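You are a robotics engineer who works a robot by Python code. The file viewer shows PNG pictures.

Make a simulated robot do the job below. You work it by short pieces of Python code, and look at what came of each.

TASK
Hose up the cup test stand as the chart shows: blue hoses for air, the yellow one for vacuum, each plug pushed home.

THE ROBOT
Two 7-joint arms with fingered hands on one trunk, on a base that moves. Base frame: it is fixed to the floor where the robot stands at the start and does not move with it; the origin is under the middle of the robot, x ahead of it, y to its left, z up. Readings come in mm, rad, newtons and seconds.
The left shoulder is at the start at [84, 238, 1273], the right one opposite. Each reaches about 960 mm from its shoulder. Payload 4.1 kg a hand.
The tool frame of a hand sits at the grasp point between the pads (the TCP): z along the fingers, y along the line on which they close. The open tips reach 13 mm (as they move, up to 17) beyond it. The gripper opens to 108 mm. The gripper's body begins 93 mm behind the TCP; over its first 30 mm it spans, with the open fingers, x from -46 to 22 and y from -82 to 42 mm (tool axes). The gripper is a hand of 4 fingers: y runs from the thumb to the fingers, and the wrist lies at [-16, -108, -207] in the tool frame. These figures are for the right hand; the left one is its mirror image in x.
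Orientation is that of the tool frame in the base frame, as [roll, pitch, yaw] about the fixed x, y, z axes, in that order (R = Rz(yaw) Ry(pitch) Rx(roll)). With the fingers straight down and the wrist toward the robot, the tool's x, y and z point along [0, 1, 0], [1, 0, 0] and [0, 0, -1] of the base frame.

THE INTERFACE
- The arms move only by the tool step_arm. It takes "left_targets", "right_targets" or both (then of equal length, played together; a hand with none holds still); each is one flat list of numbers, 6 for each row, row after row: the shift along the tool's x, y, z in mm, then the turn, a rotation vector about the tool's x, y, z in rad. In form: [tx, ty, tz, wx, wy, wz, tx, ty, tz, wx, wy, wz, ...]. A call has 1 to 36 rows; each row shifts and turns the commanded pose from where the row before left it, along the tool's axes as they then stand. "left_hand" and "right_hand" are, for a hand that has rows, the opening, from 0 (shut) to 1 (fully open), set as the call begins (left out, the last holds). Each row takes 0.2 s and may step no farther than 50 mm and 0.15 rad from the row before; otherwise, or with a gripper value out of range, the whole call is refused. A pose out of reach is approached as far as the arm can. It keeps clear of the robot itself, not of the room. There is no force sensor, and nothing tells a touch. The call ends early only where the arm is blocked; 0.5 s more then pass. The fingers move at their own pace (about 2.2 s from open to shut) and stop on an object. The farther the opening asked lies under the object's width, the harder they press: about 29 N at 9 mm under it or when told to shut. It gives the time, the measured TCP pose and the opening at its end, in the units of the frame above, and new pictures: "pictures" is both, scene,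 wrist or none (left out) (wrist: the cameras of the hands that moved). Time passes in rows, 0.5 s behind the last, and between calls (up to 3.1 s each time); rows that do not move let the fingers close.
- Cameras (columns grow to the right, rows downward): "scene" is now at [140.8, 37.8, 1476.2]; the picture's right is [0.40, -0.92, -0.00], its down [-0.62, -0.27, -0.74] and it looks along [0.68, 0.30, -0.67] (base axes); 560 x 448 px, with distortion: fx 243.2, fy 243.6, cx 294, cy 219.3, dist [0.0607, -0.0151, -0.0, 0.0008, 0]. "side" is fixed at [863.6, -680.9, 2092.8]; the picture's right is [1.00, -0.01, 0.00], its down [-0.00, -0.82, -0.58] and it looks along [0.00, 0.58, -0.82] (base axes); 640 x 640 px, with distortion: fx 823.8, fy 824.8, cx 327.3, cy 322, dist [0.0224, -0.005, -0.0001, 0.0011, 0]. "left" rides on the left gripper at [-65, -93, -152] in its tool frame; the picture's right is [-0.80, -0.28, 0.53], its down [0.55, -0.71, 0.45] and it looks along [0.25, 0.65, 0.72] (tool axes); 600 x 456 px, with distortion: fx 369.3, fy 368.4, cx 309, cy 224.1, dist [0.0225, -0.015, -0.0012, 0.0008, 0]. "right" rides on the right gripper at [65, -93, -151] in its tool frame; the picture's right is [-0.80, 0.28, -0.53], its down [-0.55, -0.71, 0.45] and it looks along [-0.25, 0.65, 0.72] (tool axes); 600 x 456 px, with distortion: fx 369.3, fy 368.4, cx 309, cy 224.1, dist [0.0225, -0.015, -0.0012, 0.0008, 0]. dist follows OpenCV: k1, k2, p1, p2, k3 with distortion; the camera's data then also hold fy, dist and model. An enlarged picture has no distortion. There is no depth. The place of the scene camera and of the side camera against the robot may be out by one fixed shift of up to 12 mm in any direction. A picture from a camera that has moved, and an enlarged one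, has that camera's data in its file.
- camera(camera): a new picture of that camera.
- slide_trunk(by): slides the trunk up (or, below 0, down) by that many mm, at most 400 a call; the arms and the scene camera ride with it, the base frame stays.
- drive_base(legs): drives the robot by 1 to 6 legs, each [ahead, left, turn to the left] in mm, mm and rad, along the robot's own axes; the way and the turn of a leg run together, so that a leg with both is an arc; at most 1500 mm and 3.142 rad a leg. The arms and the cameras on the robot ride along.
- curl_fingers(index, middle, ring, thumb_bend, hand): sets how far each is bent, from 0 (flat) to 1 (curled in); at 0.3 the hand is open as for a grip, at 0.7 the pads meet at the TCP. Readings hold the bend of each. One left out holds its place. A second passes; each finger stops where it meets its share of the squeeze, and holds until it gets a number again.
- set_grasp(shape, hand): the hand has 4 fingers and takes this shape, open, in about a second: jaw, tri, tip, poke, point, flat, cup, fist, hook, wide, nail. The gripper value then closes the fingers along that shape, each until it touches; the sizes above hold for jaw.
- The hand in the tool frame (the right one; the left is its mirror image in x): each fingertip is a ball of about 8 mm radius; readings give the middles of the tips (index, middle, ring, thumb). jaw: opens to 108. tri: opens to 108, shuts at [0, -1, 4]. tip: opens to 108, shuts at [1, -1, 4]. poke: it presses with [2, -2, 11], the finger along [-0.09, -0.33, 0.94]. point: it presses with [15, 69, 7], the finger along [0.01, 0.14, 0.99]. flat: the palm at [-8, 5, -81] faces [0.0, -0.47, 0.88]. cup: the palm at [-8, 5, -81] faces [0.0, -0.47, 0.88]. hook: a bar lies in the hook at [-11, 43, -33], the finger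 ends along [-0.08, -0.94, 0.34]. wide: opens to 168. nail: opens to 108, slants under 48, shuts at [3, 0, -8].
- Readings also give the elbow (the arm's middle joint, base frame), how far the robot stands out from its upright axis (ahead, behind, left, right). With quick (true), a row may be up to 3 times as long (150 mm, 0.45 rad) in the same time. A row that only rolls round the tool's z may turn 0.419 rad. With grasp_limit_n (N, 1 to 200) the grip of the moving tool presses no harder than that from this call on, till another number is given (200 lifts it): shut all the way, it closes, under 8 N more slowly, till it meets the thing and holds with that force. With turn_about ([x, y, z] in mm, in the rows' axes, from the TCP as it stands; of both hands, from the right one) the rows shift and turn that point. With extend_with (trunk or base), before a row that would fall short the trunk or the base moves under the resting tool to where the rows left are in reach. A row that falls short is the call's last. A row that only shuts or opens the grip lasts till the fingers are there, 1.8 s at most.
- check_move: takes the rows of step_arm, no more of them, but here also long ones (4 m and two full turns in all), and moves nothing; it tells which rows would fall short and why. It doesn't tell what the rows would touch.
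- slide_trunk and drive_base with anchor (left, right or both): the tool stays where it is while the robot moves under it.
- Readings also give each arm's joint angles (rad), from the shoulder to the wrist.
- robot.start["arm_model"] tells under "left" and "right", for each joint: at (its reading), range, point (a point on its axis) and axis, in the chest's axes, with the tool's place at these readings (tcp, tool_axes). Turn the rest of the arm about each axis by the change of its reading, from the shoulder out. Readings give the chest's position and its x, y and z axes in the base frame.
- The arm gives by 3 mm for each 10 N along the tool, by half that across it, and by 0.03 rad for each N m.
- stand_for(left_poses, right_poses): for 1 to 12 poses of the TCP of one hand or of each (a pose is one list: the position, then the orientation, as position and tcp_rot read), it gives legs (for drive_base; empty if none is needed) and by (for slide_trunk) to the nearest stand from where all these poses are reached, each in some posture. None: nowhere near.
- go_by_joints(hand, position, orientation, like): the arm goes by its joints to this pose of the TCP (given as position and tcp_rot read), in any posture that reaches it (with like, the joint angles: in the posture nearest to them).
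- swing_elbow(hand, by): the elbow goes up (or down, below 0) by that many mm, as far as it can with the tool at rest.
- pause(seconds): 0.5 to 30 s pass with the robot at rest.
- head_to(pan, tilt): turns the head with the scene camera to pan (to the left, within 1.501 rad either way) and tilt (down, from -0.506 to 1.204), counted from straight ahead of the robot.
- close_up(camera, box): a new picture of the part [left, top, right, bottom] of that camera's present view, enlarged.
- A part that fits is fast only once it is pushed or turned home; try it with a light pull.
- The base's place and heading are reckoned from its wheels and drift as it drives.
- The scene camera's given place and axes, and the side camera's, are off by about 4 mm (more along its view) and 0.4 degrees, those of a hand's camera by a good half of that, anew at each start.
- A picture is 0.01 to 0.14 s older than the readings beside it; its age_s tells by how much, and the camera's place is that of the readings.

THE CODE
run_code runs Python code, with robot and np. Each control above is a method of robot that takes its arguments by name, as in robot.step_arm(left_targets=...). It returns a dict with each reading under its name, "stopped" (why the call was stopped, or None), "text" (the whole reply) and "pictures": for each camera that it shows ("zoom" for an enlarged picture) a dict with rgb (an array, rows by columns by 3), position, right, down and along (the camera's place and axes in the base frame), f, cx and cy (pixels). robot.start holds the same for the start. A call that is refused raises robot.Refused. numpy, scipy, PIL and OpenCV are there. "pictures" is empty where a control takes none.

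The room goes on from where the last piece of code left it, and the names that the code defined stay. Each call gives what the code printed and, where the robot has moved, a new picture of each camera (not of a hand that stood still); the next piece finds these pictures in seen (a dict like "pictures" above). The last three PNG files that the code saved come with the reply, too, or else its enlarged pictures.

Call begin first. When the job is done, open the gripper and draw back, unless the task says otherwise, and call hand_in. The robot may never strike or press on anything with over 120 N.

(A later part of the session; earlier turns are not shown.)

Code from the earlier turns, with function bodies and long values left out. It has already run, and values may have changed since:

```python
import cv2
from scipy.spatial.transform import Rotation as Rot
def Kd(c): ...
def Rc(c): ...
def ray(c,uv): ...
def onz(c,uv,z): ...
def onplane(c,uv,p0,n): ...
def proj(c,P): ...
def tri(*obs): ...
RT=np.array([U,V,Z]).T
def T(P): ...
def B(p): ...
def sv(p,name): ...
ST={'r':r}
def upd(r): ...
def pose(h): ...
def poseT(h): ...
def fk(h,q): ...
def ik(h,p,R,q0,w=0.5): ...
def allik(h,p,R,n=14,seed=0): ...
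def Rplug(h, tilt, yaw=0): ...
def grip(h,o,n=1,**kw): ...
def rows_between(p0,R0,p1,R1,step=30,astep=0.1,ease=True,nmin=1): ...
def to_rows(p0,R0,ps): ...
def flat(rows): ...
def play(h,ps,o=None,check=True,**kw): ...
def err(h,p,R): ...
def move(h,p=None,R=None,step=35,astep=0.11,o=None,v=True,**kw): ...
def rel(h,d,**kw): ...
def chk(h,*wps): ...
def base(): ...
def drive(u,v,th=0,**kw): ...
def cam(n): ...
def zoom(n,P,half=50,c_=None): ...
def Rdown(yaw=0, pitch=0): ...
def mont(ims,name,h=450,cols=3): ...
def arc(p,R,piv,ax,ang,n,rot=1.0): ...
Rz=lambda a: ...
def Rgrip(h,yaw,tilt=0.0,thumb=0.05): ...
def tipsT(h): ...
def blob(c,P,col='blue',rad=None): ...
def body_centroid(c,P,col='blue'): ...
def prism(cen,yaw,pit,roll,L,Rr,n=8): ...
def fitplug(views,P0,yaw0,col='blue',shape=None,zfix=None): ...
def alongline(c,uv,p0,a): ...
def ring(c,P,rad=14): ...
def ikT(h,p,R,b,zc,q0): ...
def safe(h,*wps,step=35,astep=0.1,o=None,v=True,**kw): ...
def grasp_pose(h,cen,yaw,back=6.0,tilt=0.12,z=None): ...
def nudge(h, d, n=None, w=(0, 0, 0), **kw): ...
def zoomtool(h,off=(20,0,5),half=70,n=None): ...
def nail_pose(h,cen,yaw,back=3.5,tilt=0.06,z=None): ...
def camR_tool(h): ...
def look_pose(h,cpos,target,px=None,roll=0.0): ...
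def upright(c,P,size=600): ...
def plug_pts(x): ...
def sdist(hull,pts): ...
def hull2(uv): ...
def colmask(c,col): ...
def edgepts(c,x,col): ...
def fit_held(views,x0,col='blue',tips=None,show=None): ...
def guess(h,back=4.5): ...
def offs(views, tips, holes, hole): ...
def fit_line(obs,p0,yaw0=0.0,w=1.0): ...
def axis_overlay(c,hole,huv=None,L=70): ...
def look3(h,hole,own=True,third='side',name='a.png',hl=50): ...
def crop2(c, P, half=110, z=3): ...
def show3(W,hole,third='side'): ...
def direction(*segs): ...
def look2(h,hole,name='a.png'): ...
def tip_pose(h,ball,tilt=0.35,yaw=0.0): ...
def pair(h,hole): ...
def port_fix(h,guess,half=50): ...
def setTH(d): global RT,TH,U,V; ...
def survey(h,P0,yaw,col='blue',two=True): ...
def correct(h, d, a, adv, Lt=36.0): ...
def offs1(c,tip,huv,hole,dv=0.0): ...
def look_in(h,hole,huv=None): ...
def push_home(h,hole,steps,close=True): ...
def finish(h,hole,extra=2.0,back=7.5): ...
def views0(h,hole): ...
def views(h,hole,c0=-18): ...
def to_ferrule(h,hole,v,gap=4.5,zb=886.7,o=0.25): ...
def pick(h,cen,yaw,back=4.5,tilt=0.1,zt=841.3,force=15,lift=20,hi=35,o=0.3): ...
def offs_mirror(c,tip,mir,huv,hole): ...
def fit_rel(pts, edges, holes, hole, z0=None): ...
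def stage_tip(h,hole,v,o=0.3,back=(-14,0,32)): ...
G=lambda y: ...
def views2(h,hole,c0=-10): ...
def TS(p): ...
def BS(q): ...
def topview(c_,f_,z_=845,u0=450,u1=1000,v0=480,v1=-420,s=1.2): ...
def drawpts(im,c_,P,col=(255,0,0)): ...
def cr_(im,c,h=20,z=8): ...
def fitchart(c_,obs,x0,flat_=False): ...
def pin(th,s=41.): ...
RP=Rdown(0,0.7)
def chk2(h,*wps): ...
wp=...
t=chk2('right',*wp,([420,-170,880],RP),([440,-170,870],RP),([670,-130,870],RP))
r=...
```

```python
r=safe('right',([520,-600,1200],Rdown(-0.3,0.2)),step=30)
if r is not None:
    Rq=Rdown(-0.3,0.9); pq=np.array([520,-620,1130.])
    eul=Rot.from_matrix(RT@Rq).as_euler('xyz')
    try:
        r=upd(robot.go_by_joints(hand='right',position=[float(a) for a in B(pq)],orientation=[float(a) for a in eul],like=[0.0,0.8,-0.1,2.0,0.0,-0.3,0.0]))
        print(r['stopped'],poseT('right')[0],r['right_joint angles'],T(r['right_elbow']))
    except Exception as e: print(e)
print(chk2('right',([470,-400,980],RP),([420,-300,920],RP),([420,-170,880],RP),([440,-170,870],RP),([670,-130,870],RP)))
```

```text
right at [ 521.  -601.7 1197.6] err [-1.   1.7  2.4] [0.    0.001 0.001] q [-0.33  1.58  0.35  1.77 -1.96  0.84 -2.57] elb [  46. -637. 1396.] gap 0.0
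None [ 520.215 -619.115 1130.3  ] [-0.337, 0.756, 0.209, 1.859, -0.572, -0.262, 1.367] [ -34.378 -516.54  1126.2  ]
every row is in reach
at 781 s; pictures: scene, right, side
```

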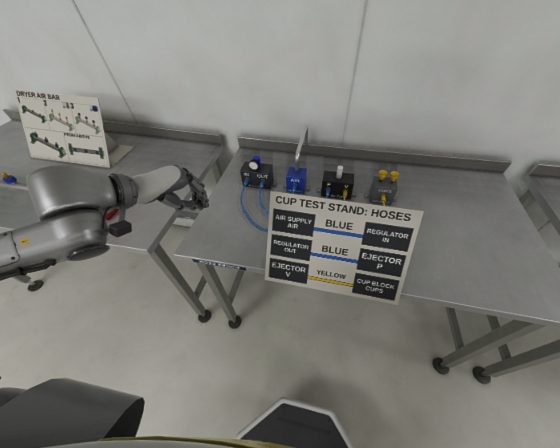

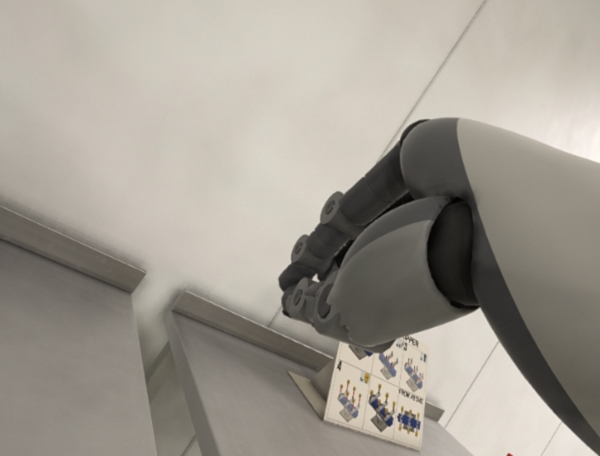

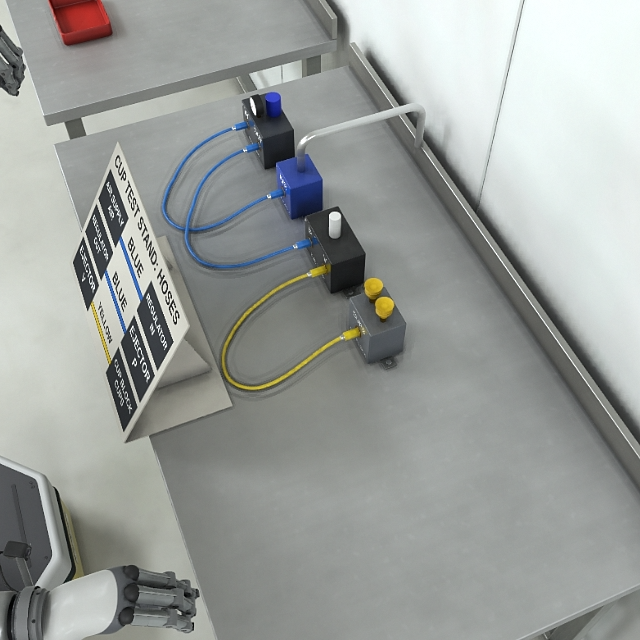

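```python
r=safe('right',([470,-400,980],RP),([420,-300,920],RP),([425,-170,885],RP),step=25,astep=0.06)
r=safe('left',([490,310,1050],Rdown(-0.2,0.4)),([450,290,960],Rdown(0,0.55)),([420,240,915],RP),([425,130,885],RP),step=25,astep=0.06)
cl=cam('left'); cr=cam('right')
a=cl['rgb'].copy(); b=cr['rgb'].copy()
pts=[[480,v,842] for v in range(-230,200,30)]+[[480+152*k,s*210-25,842+263*k] for s in (-1,1) for k in np.linspace(0,1,11)]
drawpts(a,cl,pts); drawpts(b,cr,pts)
sv(cv2.resize(np.hstack([a,b]),None,fx=1.5,fy=1.5,interpolation=cv2.INTER_CUBIC),'a.png')
```

```text
right at [ 426.5 -171.   885.4] err [-1.5  1.  -0.4] [0.002 0.005 0.006] q [-0.41  0.28 -0.53  1.76 -1.62 -0.46  1.8 ] elb [ -78. -337. 1037.] gap 0.0
left at [426.  129.7 885.1] err [-1.   0.3 -0.1] [ 0.002 -0.001  0.004] q [-0.41  0.24 -0.53  1.76 -1.63 -0.43  1.76] elb [ -85.  292. 1035.] gap 0.0
at 795 s; pictures: scene, right, left, side, a.png
```

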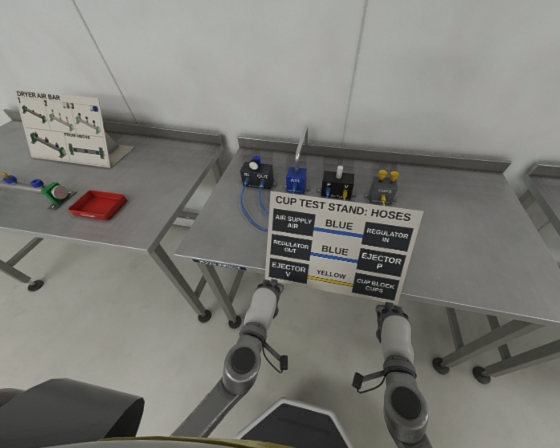

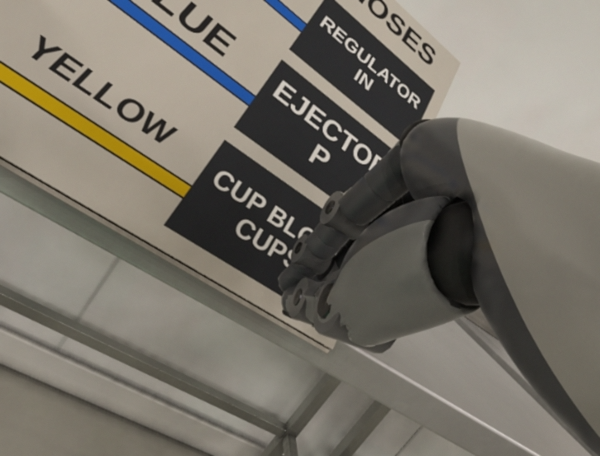

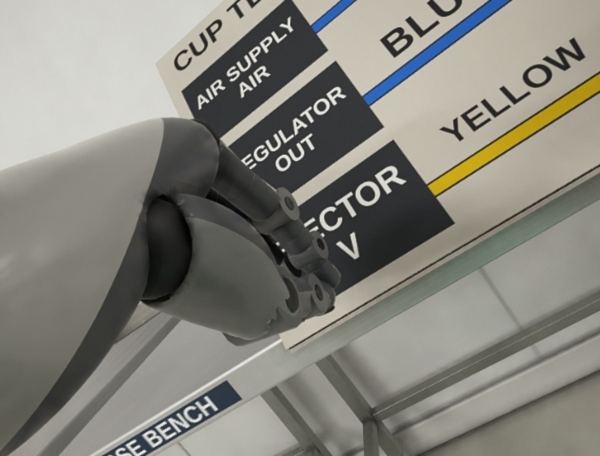

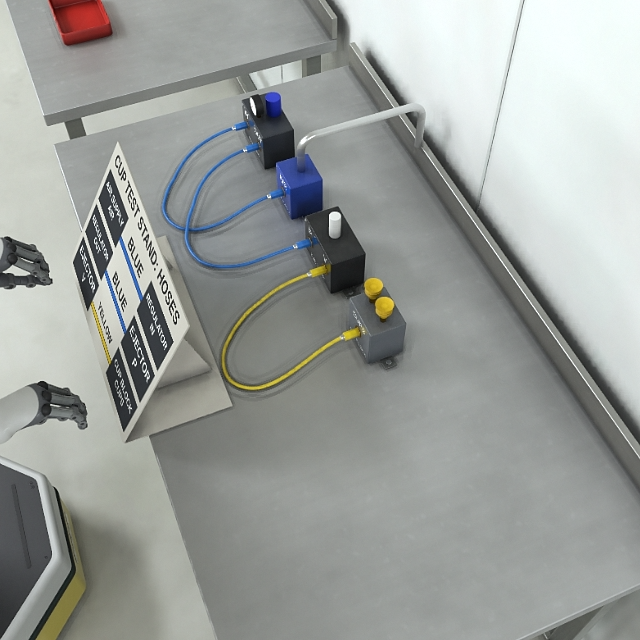

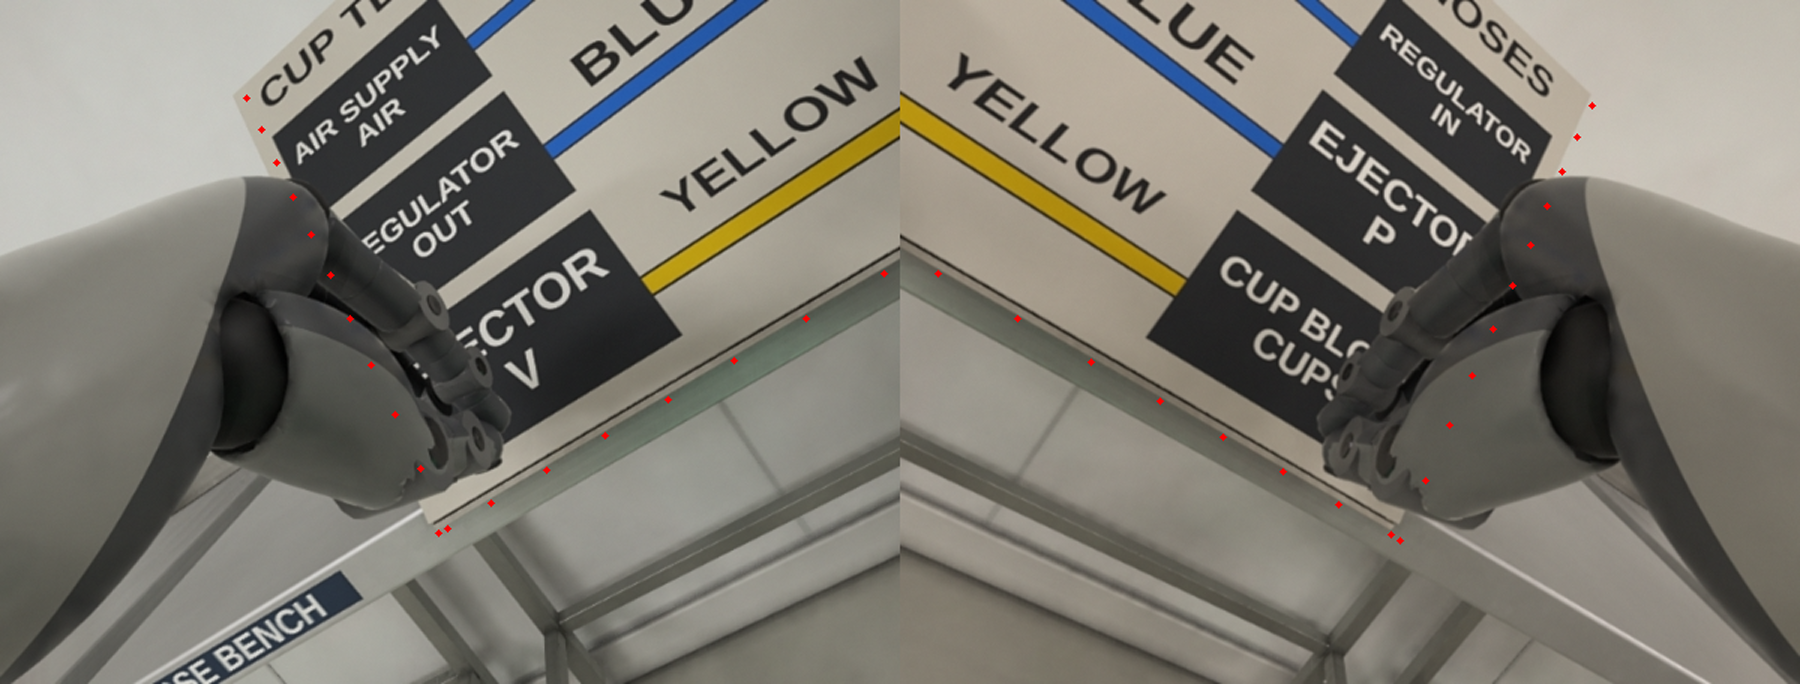

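```python
def both(d,step=4.0,dl=(0,0,0),dr=(0,0,0)):
    d=np.array(d,float); n=int(min(36,max(2,np.ceil(max(np.linalg.norm(d+dl),np.linalg.norm(d+dr))/step)))); a={}
    for h,e in (('left',dl),('right',dr)):
        p,R=poseT(h); a[h+'_targets']=[float(x) for _ in range(n) for x in list(R.T@(d+e)/n)+[0,0,0]]
    r=upd(robot.step_arm(**a)); print(poseT('left')[0].round(1),poseT('right')[0].round(1),r['stopped']); return r
both([44,0,-12],step=8)
both([22,0,0],step=2.5)
both([30,0,0],step=3.5)
zc=robot.close_up(camera='side',box=[60,110,400,450])['pictures']['zoom']; sv(zc['rgb'],'a.png')
zd=robot.close_up(camera='side',box=[180,310,300,430])['pictures']['zoom']; sv(zd['rgb'],'b.png')
```

```text
[467.9 130.7 873.3] [ 471.9 -170.2  870.9] None
[491.7 129.8 872.5] [ 493.8 -171.4  872.7] None
[521.1 129.8 873.8] [ 523.3 -171.6  871.5] None
at 802 s; pictures: scene, right, left, side, a.png, b.png
```

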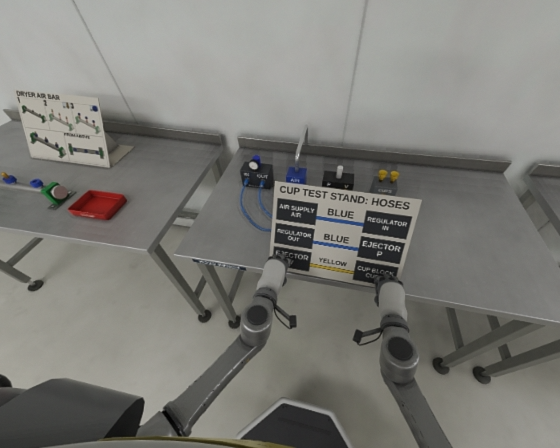

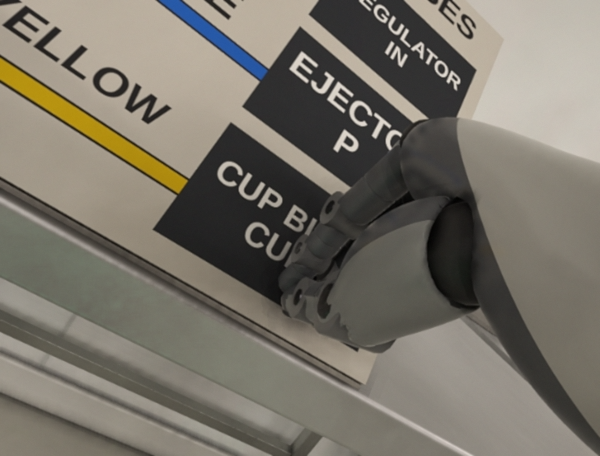

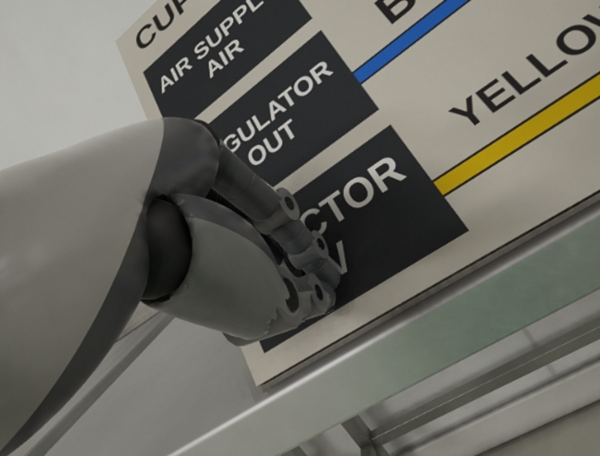

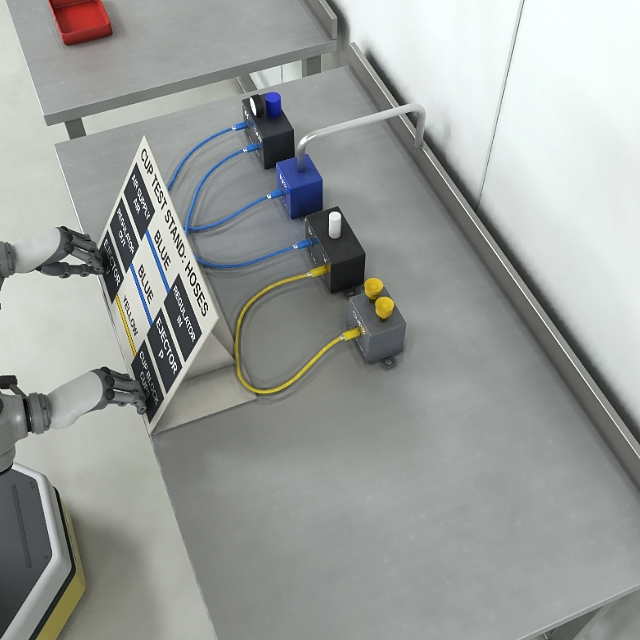

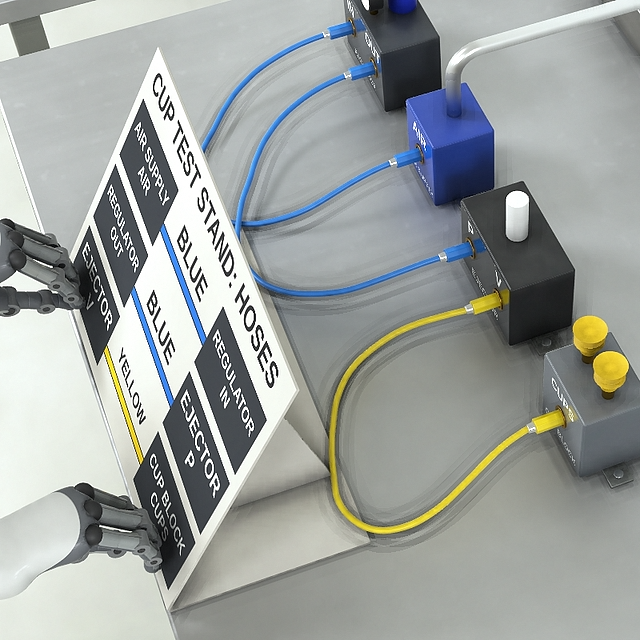

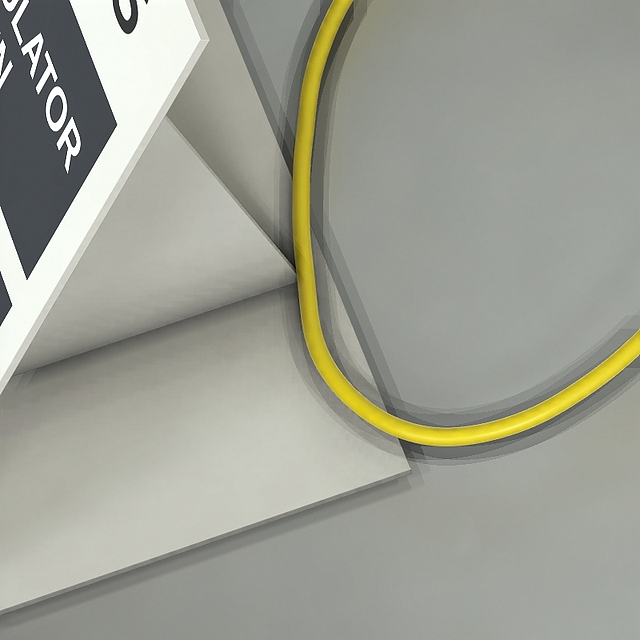

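```python
both([45,12,0],step=3.5)
zc=robot.close_up(camera='side',box=[90,90,430,430])['pictures']['zoom']; sv(zc['rgb'],'a.png')
```

```text
[566.9 142.9 873.4] [ 568.3 -158.8  872.2] None
at 805 s; pictures: scene, right, left, side, a.png
```

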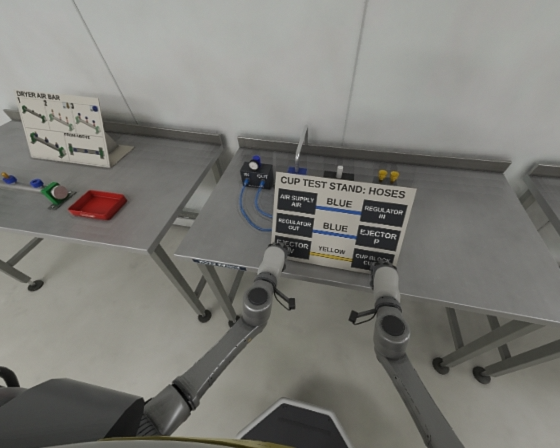

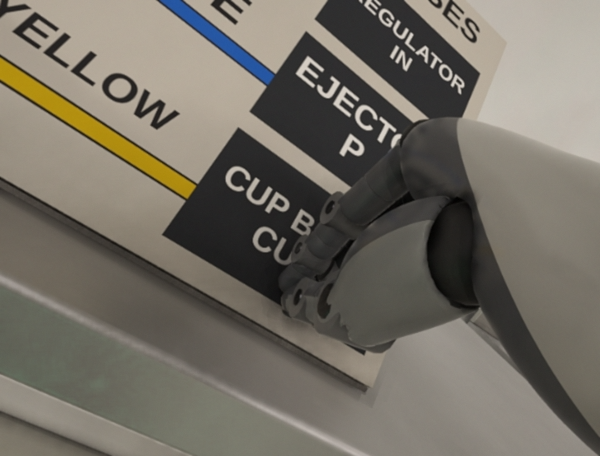

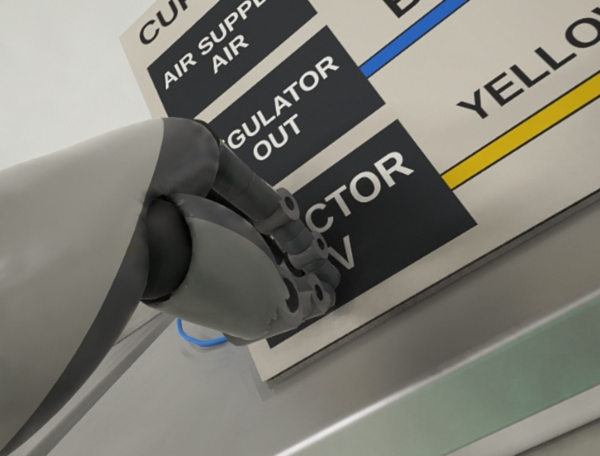

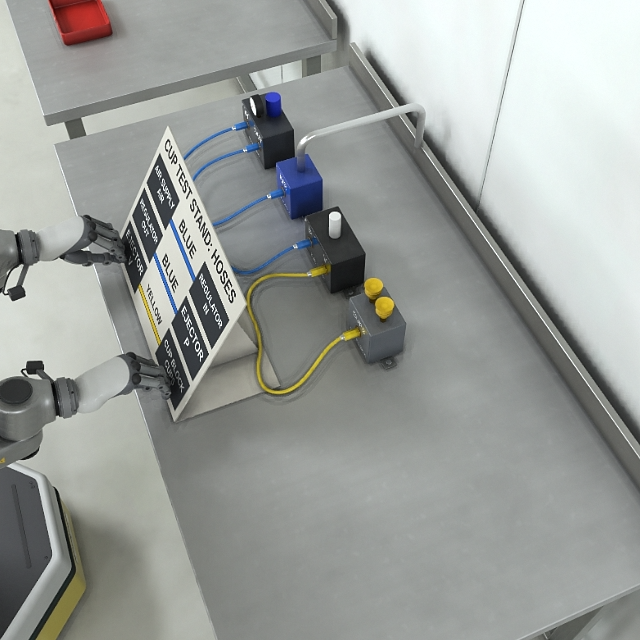

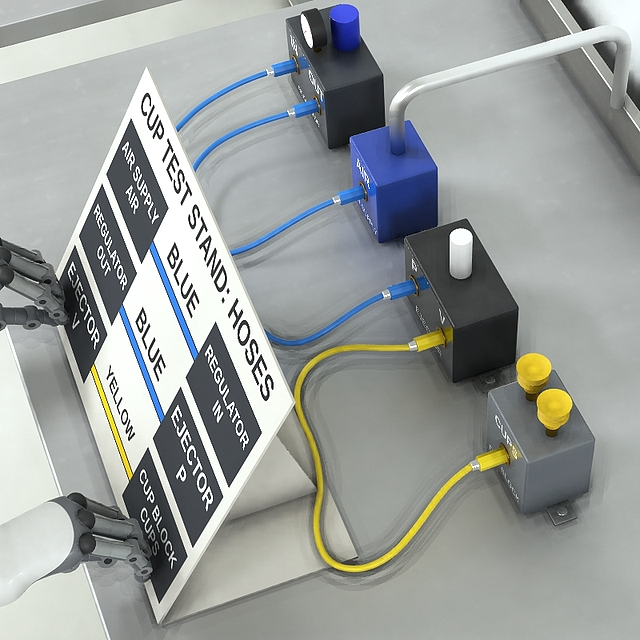

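```python
both([45,10,0],step=3.5)
zc=robot.close_up(camera='side',box=[90,90,430,430])['pictures']['zoom']; sv(zc['rgb'],'a.png')
sv(topview(cam('side'),BS,z_=843),'b.png')
```

```text
[612.4 150.1 875. ] [ 612.4 -149.   869.8] None
at 809 s; pictures: scene, right, left, side, a.png, b.png
```

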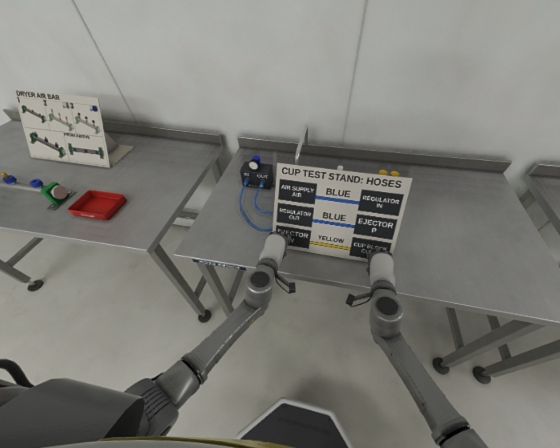

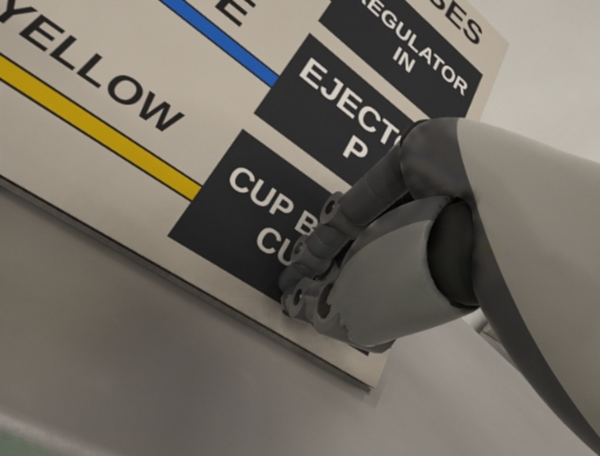

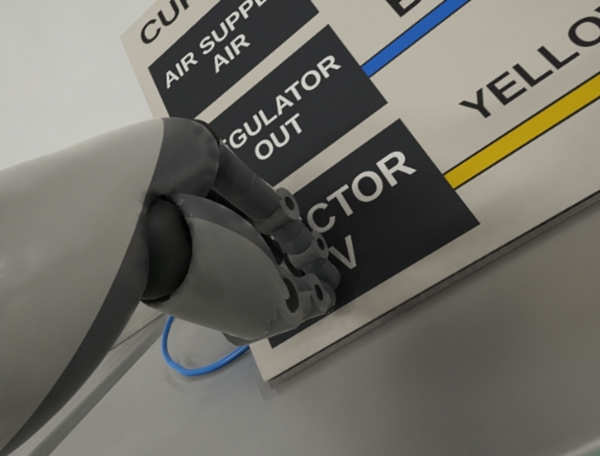

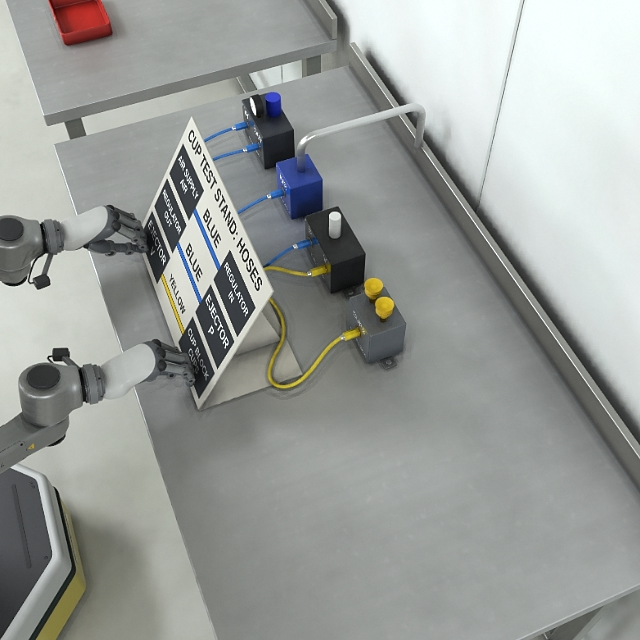

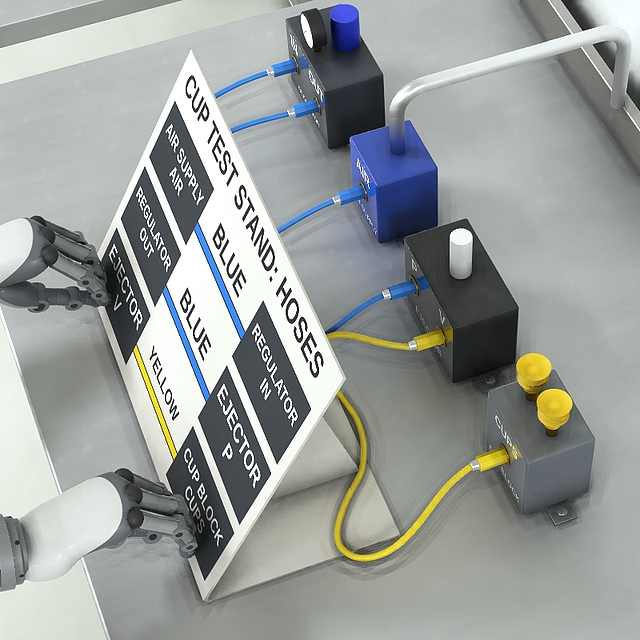

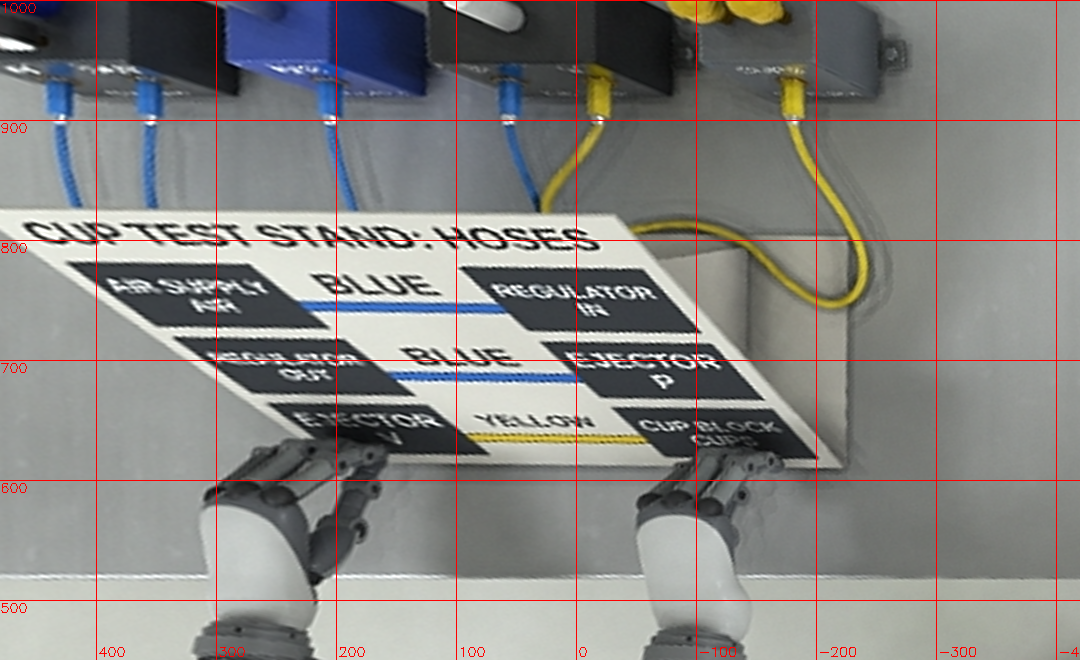

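```python
both([-25,0,8],step=5)
p,R,a=look_pose('right',[900,-470,1130],[810,-60,860])
print(p.round(0),a.round(2),'wrist',(p+R@[-16,-108,-207]).round(0),'knuckle',(p+R@[0,44,-50]).round(0))
print(chk2('right',([580,-330,930],RP),([680,-400,1020],Rdown(0.7,0.55)),(p,R)))
p2,R2,a=look_pose('right',[820,-500,1080],[820,-60,860],px=(190,200))
print(p2.round(0),a.round(2),'wrist',(p2+R2@[-16,-108,-207]).round(0),'knuckle',(p2+R2@[0,44,-50]).round(0))
print(chk2('right',([580,-330,930],RP),([680,-400,1020],Rdown(0.7,0.55)),(p2,R2)))
sv(topview(cam('side'),BS,z_=843),'b.png')
```

```text
[589.5 151.3 880. ] [ 588.4 -148.3  877.4] None
[ 932. -304. 1046.] [1.77 0.52] wrist [ 988. -494. 1171.] knuckle [ 930. -291. 1111.]
right hand would fall short: row 3 (row 3: the arm is stretched; short by 181.0 mm and 0.716 rad; no clear posture reaches the last pose from here; it
[ 892. -349.  992.] [1.52 0.5 ] wrist [ 899. -544. 1122.] knuckle [ 893. -335. 1057.]
right hand would fall short: row 3 (row 3: the arm is stretched; short by 139.0 mm and 0.524 rad; no clear posture reaches the last pose from here; it
at 810 s; pictures: scene, right, left, side, b.png
```

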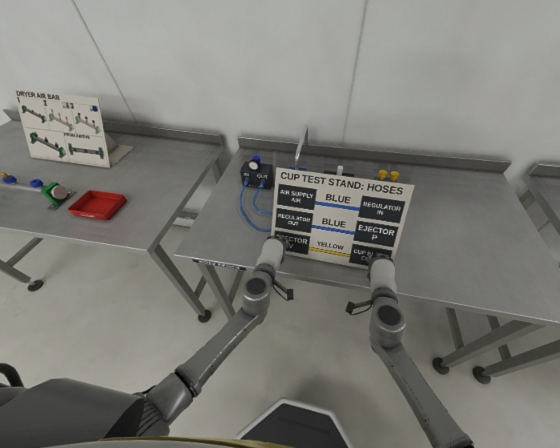

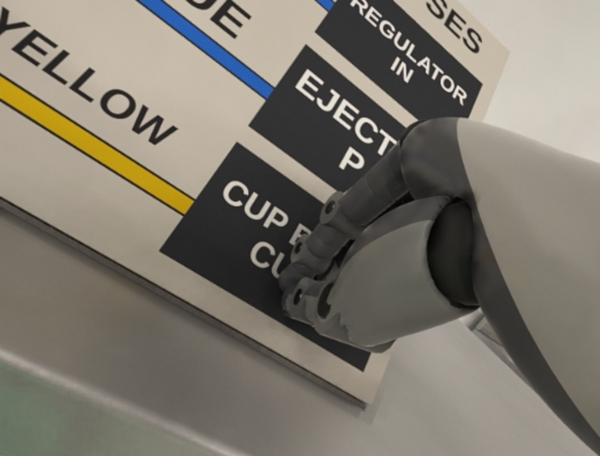

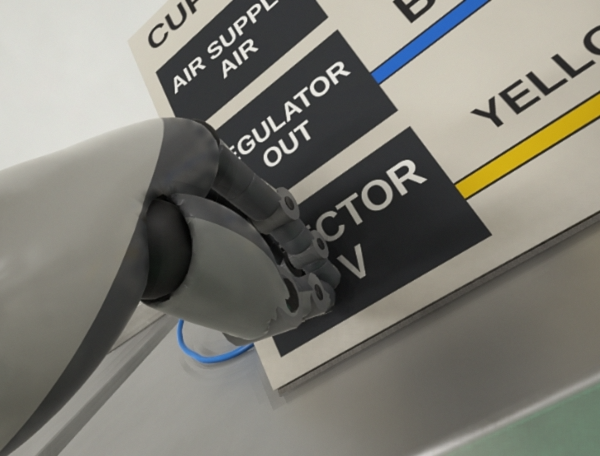

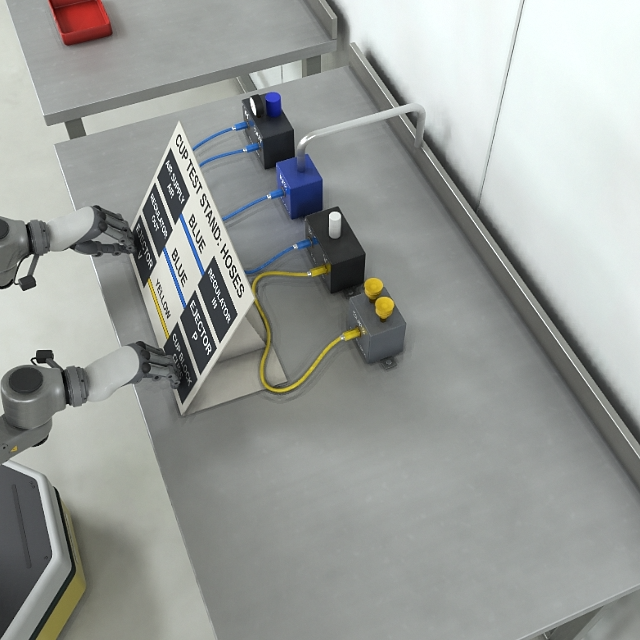

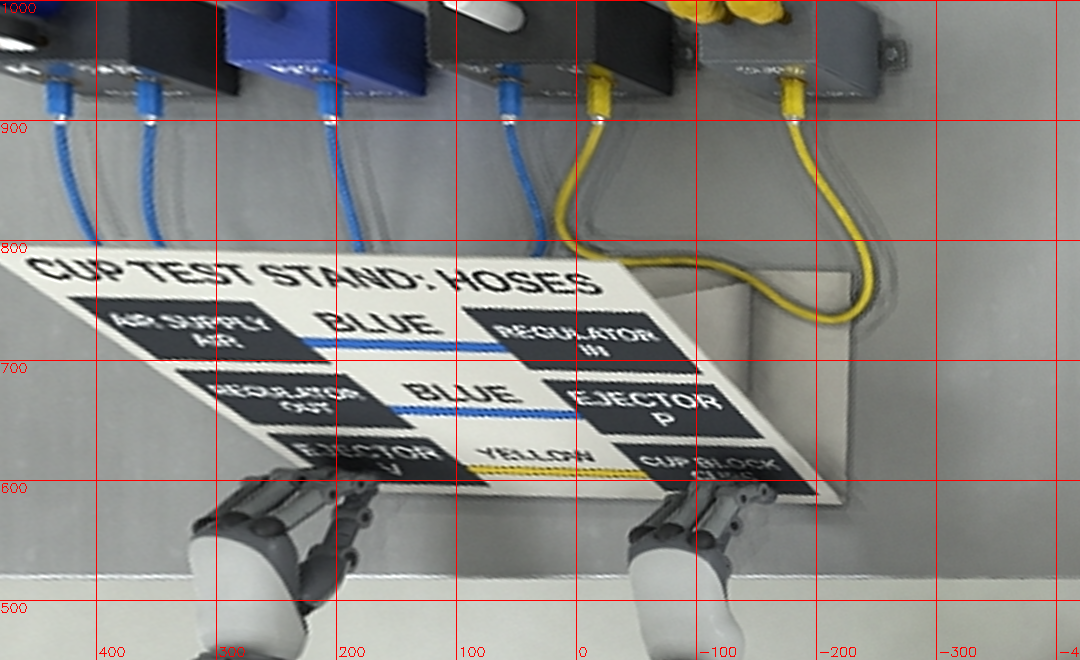

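```python
both([-35,0,0],step=3.5)
a=topview(cam('side'),BS,z_=843,v0=300,v1=-300)
both([-40,0,0],step=3.5); r=upd(robot.pause(seconds=2))
b=topview(cam('side'),BS,z_=843,v0=300,v1=-300)
sv(np.hstack([a,b]),'b.png')
```

```text
[551.9 152.8 881.2] [ 553.1 -148.2  878.2] None
[512.5 151.8 880.3] [ 512.5 -148.7  877.6] None
at 818 s; pictures: scene, right, left, side, b.png
```

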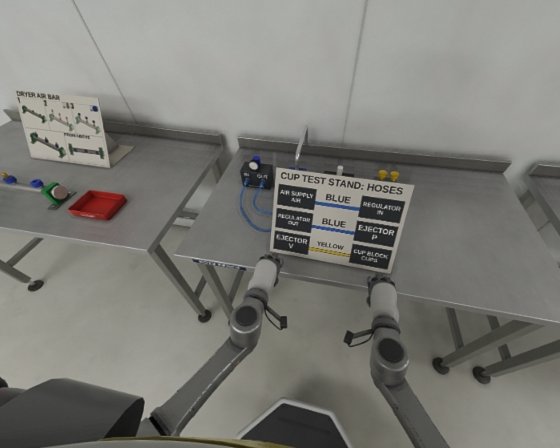

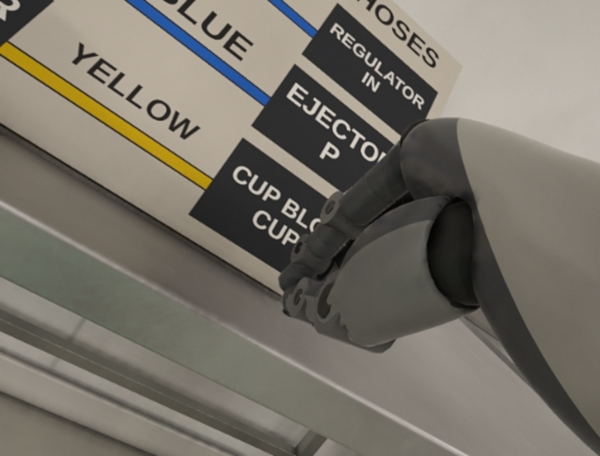

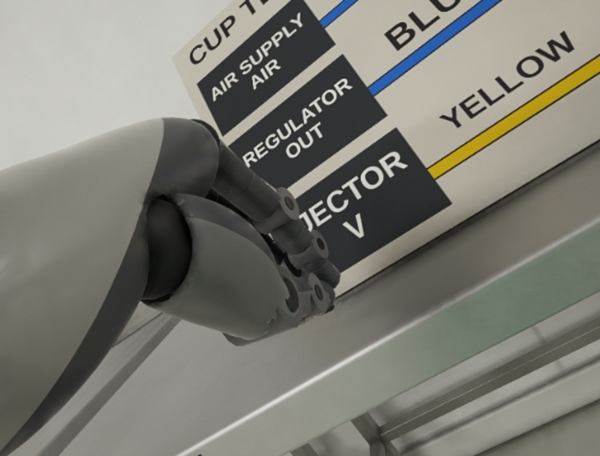

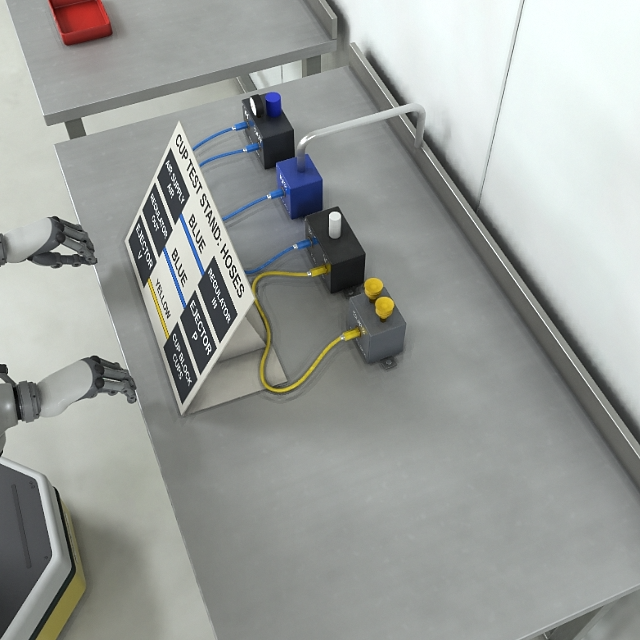

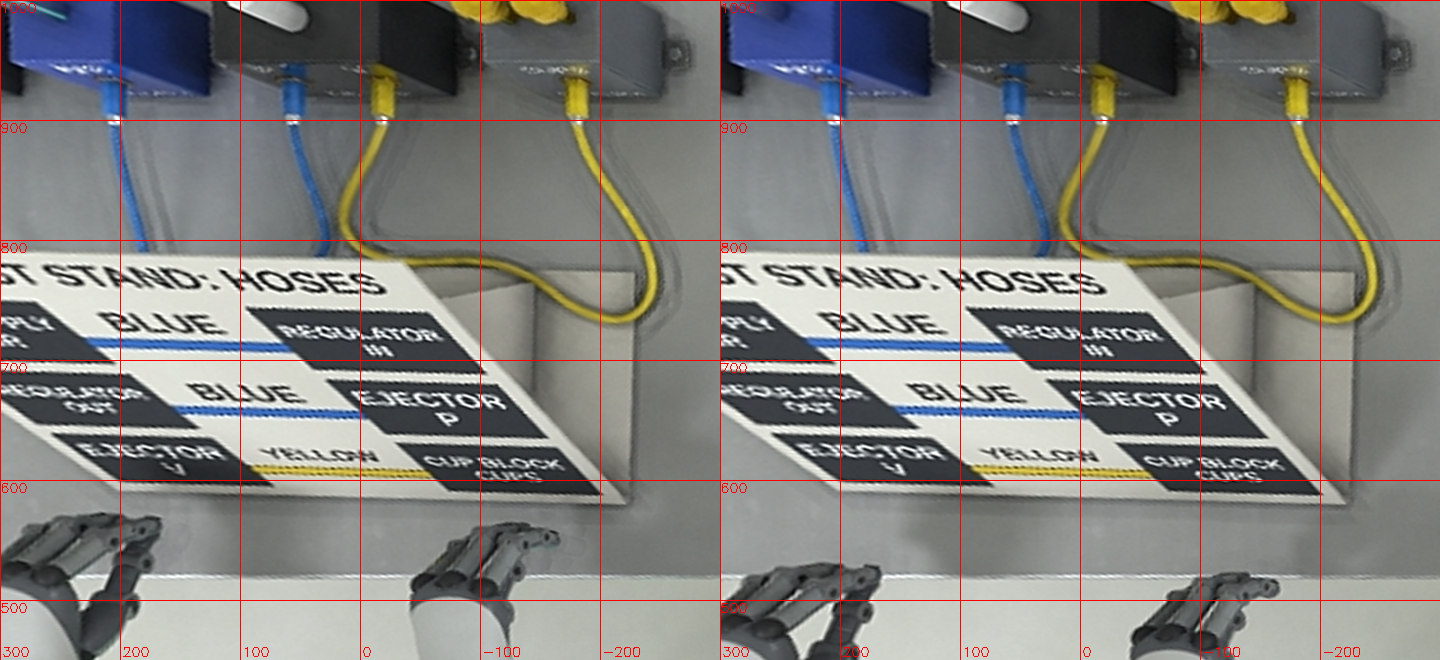

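```python
from scipy.optimize import minimize
def rodsim(va,vb,L,gus,init,g=300.,N=34,pin=None):
    # metres; energy in units of EI; g = weight per length / EI (1/m^3)
    l=L/N; A=np.array([.884,va,.888]); Bq=np.array([.884,vb,.888]); e=np.array([-1.,0,0])
    fixA=np.array([A-e*l/2,A+e*l/2]); fixB=np.array([Bq+e*l/2,Bq-e*l/2])
    def full(x): return np.vstack([fixA,x.reshape(-1,3),fixB])
    def EG(x,out=False):
        P=full(x); G=np.zeros_like(P); d=np.diff(P,axis=0); n=np.linalg.norm(d,axis=1)
        c=P[2:]-2*P[1:-1]+P[:-2]; E=0.5*(c**2).sum()/l**3; G[2:]+=c/l**3; G[1:-1]-=2*c/l**3; G[:-2]+=c/l**3
        ks=3e6; E+=0.5*ks*((n-l)**2).sum(); f=(ks*(n-l)/n)[:,None]*d; G[1:]+=f; G[:-1]-=f
        E+=g*l*P[:,2].sum(); G[:,2]+=g*l
        pen=np.maximum(0,.847-P[:,2]); E+=0.5*1e6*(pen**2).sum(); G[:,2]-=1e6*pen
        F=np.zeros(3); cp=None
        if gus is not None:
            uf,vg=gus
            for i in range(len(P)-1):
                if (P[i,1]-vg)*(P[i+1,1]-vg)<0:
                    dv=P[i+1,1]-P[i,1]; t=(vg-P[i,1])/dv; X=P[i]+t*d[i]
                    for nn,p0 in ((np.array([.918,0,.396]),np.array([uf+.185,0,.844])),(np.array([.866,0,-.5]),np.array([uf+.010,0,.844]))):
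                        s=-nn@(X-p0)
                        if s>0:
                            k=1e6; E+=0.5*k*s*s; w=nn.copy(); w[1]=-(nn@d[i])/dv
                            G[i]-=k*s*(1-t)*w; G[i+1]-=k*s*t*w; F-=k*s*w; cp=X
            if pin is not None:
                i=pin[0]; dd=P[i]-pin[1]; E+=0.5*1e6*dd@dd; G[i]+=1e6*dd; F+=1e6*dd
        if out: return P,F,cp,l*l/np.linalg.norm(c,axis=1).max(),E
        return E,G[2:-2].ravel()
    pts=np.vstack([A,init,Bq]); s=np.r_[0,np.cumsum(np.linalg.norm(np.diff(pts,axis=0),axis=1))]; ss=(np.arange(1,N-1)+.5)/N*s[-1]
    x0=np.stack([np.interp(ss,s,pts[:,k]) for k in range(3)],1).ravel()
    r=minimize(lambda y:(lambda o:(o[0],o[1]*1e-3))(EG(y*1e-3)),x0*1e3,jac=True,method='L-BFGS-B',options=dict(maxiter=6000,maxfun=9000,ftol=1e-14,gtol=1e-7))
    return EG(r.x*1e-3,True)
def rep(n,o): P,F,cp,rm,E=o; print(n,'F',F.round(0),'cp',None if cp is None else (cp*1e3).round(0),'Rmin',round(rm*1e3),'umin',round(P[:,0].min()*1e3),'zmax',round(P[:,2].max()*1e3),'v',(P[:,1].min()*1e3).round(0),(P[:,1].max()*1e3).round(0))
Y=(-.055,-.209,.52); Bl=(.017,.303,.52)
for g_ in (100,300,1000):
    o=rodsim(*Y,None,np.array([[.72,-.06,.85],[.68,-.13,.85],[.72,-.2,.85]]),g=g_); rep('free %d'%g_,o); print((o[0][2:18:2,[0,2]]*1e3).round(0).tolist())
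g_=400
W=np.array([[.78,-.02,.86],[.77,-.09,.85],[.78,-.14,.85],[.74,-.22,.85],[.8,-.25,.86]])
rep('Y stuck 580',rodsim(*Y,(0,9),W,g_,pin=(19,np.array([.764,-.143,.85]))))
rep('Y stuck 611',rodsim(*Y,(0,9),W,g_,pin=(19,np.array([.795,-.141,.85]))))
rep('Y stuck 650',rodsim(*Y,(0,9),W,g_,pin=(19,np.array([.835,-.118,.85]))))
rep('Y side',rodsim(*Y,(.652,-.118),np.array([[.84,-.1,.87],[.78,-.2,.85],[.76,-.33,.85],[.83,-.33,.85],[.85,-.25,.87]]),g_))
rep('Y up',rodsim(*Y,(.652,-.118),np.array([[.8,-.055,.93],[.77,-.1,1.02],[.77,-.16,1.02],[.8,-.21,.93]]),g_))
Wb=np.array([[.78,.0,.86],[.75,.06,.85],[.78,.11,.85],[.74,.22,.85],[.8,.3,.86]])
rep('B stuck 590',rodsim(*Bl,(0,9),Wb,g_,pin=(15,np.array([.773,.112,.85]))))
rep('B stuck 650',rodsim(*Bl,(0,9),Wb,g_,pin=(15,np.array([.835,.138,.85]))))
rep('B side',rodsim(*Bl,(.652,.138),np.array([[.84,.05,.87],[.83,.14,.86],[.74,.25,.85],[.76,.34,.85],[.83,.33,.87]]),g_))
rep('B up',rodsim(*Bl,(.652,.138),np.array([[.8,.04,.93],[.77,.12,1.0],[.77,.2,1.0],[.8,.28,.93]]),g_))
```

```text
free 100 F [0. 0. 0.] cp None Rmin 74 umin 674 zmax 888 v -216.0 -48.0
[[861.0, 887.0], [831.0, 884.0], [801.0, 879.0], [771.0, 873.0], [741.0, 866.0], [714.0, 859.0], [691.0, 853.0], [677.0, 849.0]]
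free 300 F [0. 0. 0.] cp None Rmin 74 umin 674 zmax 888 v -216.0 -48.0
[[861.0, 887.0], [831.0, 883.0], [801.0, 877.0], [771.0, 870.0], [742.0, 863.0], [715.0, 856.0], [692.0, 851.0], [677.0, 848.0]]
free 1000 F [0. 0. 0.] cp None Rmin 74 umin 675 zmax 888 v -217.0 -47.0
[[861.0, 886.0], [832.0, 879.0], [802.0, 870.0], [773.0, 862.0], [744.0, 854.0], [716.0, 849.0], [693.0, 847.0], [678.0, 847.0]]
Y stuck 580 F [-617.   33. -321.] cp None Rmin 40 umin 739 zmax 888 v -248.0 -11.0
Y stuck 611 F [-602.   45. -332.] cp None Rmin 35 umin 753 zmax 890 v -248.0 -10.0
Y stuck 650 F [  21.  418. -257.] cp None Rmin 30 umin 773 zmax 889 v -219.0 8.0
Y side F [-299.  211. -129.] cp [ 802. -118.  925.] Rmin 48 umin 688 zmax 934 v -243.0 -55.0
Y up F [-297.  303. -128.] cp [ 802. -118.  925.] Rmin 48 umin 688 zmax 934 v -243.0 -55.0
B stuck 590 F [-435.  118. -209.] cp None Rmin 48 umin 754 zmax 888 v 3.0 304.0
B stuck 650 F [-361.  119. -206.] cp None Rmin 41 umin 767 zmax 888 v 13.0 310.0
B side F [-349. -183. -151.] cp [813. 138. 899.] Rmin 47 umin 724 zmax 901 v 17.0 319.0
B up F [-193.  -15.  -83.] cp [772. 138. 993.] Rmin 91 umin 752 zmax 995 v 17.0 303.0
at 818 s; pictures: none, as the robot has not moved
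```

```python
r=safe('right',([500,-330,930],RP),step=25,astep=0.06)
r=upd(robot.set_grasp(shape='poke',hand='right')); print(r['right_fingertips'],r['right_bend'])
def poke_pose(ball,yaw,pt): 
    R=Rdown(yaw,pt); return np.array(ball,float)-R@np.array(ST['r']['right_fingertips'][0]),R
for yw in (0.9,1.2,1.5):
    print(yw,chk2('right',([640,-380,960],Rdown(0.6,0.6)),poke_pose([757,-260,930],yw,0.6),poke_pose([757,-205,900],yw,0.6),poke_pose([757,-205,854],yw,0.6),poke_pose([730,-300,851],yw,0.6)))
print(base())
```

```text
right at [ 500.  -330.9  932. ] err [-0.   0.9 -2. ] [-0.002  0.002  0.003] q [-0.29  0.59 -0.37  1.8  -1.21 -0.36  1.74] elb [ -25. -457. 1072.] gap 0.0
[[2.8, 5.6, 4.8], [-10.0, -4.2, -45.2], [-26.9, -8.0, -53.7], [6.5, -0.1, -42.1]] [0.68, 0.9, 0.91, 1.0]
0.9 every row is in reach
1.2 right hand would fall short: row 2, 3, 4, 5 (row 2: the arm is stretched; short by 31.0 mm and 0.105 rad; the last pose is in reach with the trunk mov
1.5 right hand would fall short: row 2, 3, 4, 5 (row 2: the arm is stretched; short by 64.0 mm and 0.349 rad; the last pose is in reach with the trunk mov
[-12.136 -13.639   0.006]
at 822 s; pictures: scene, right, side
```

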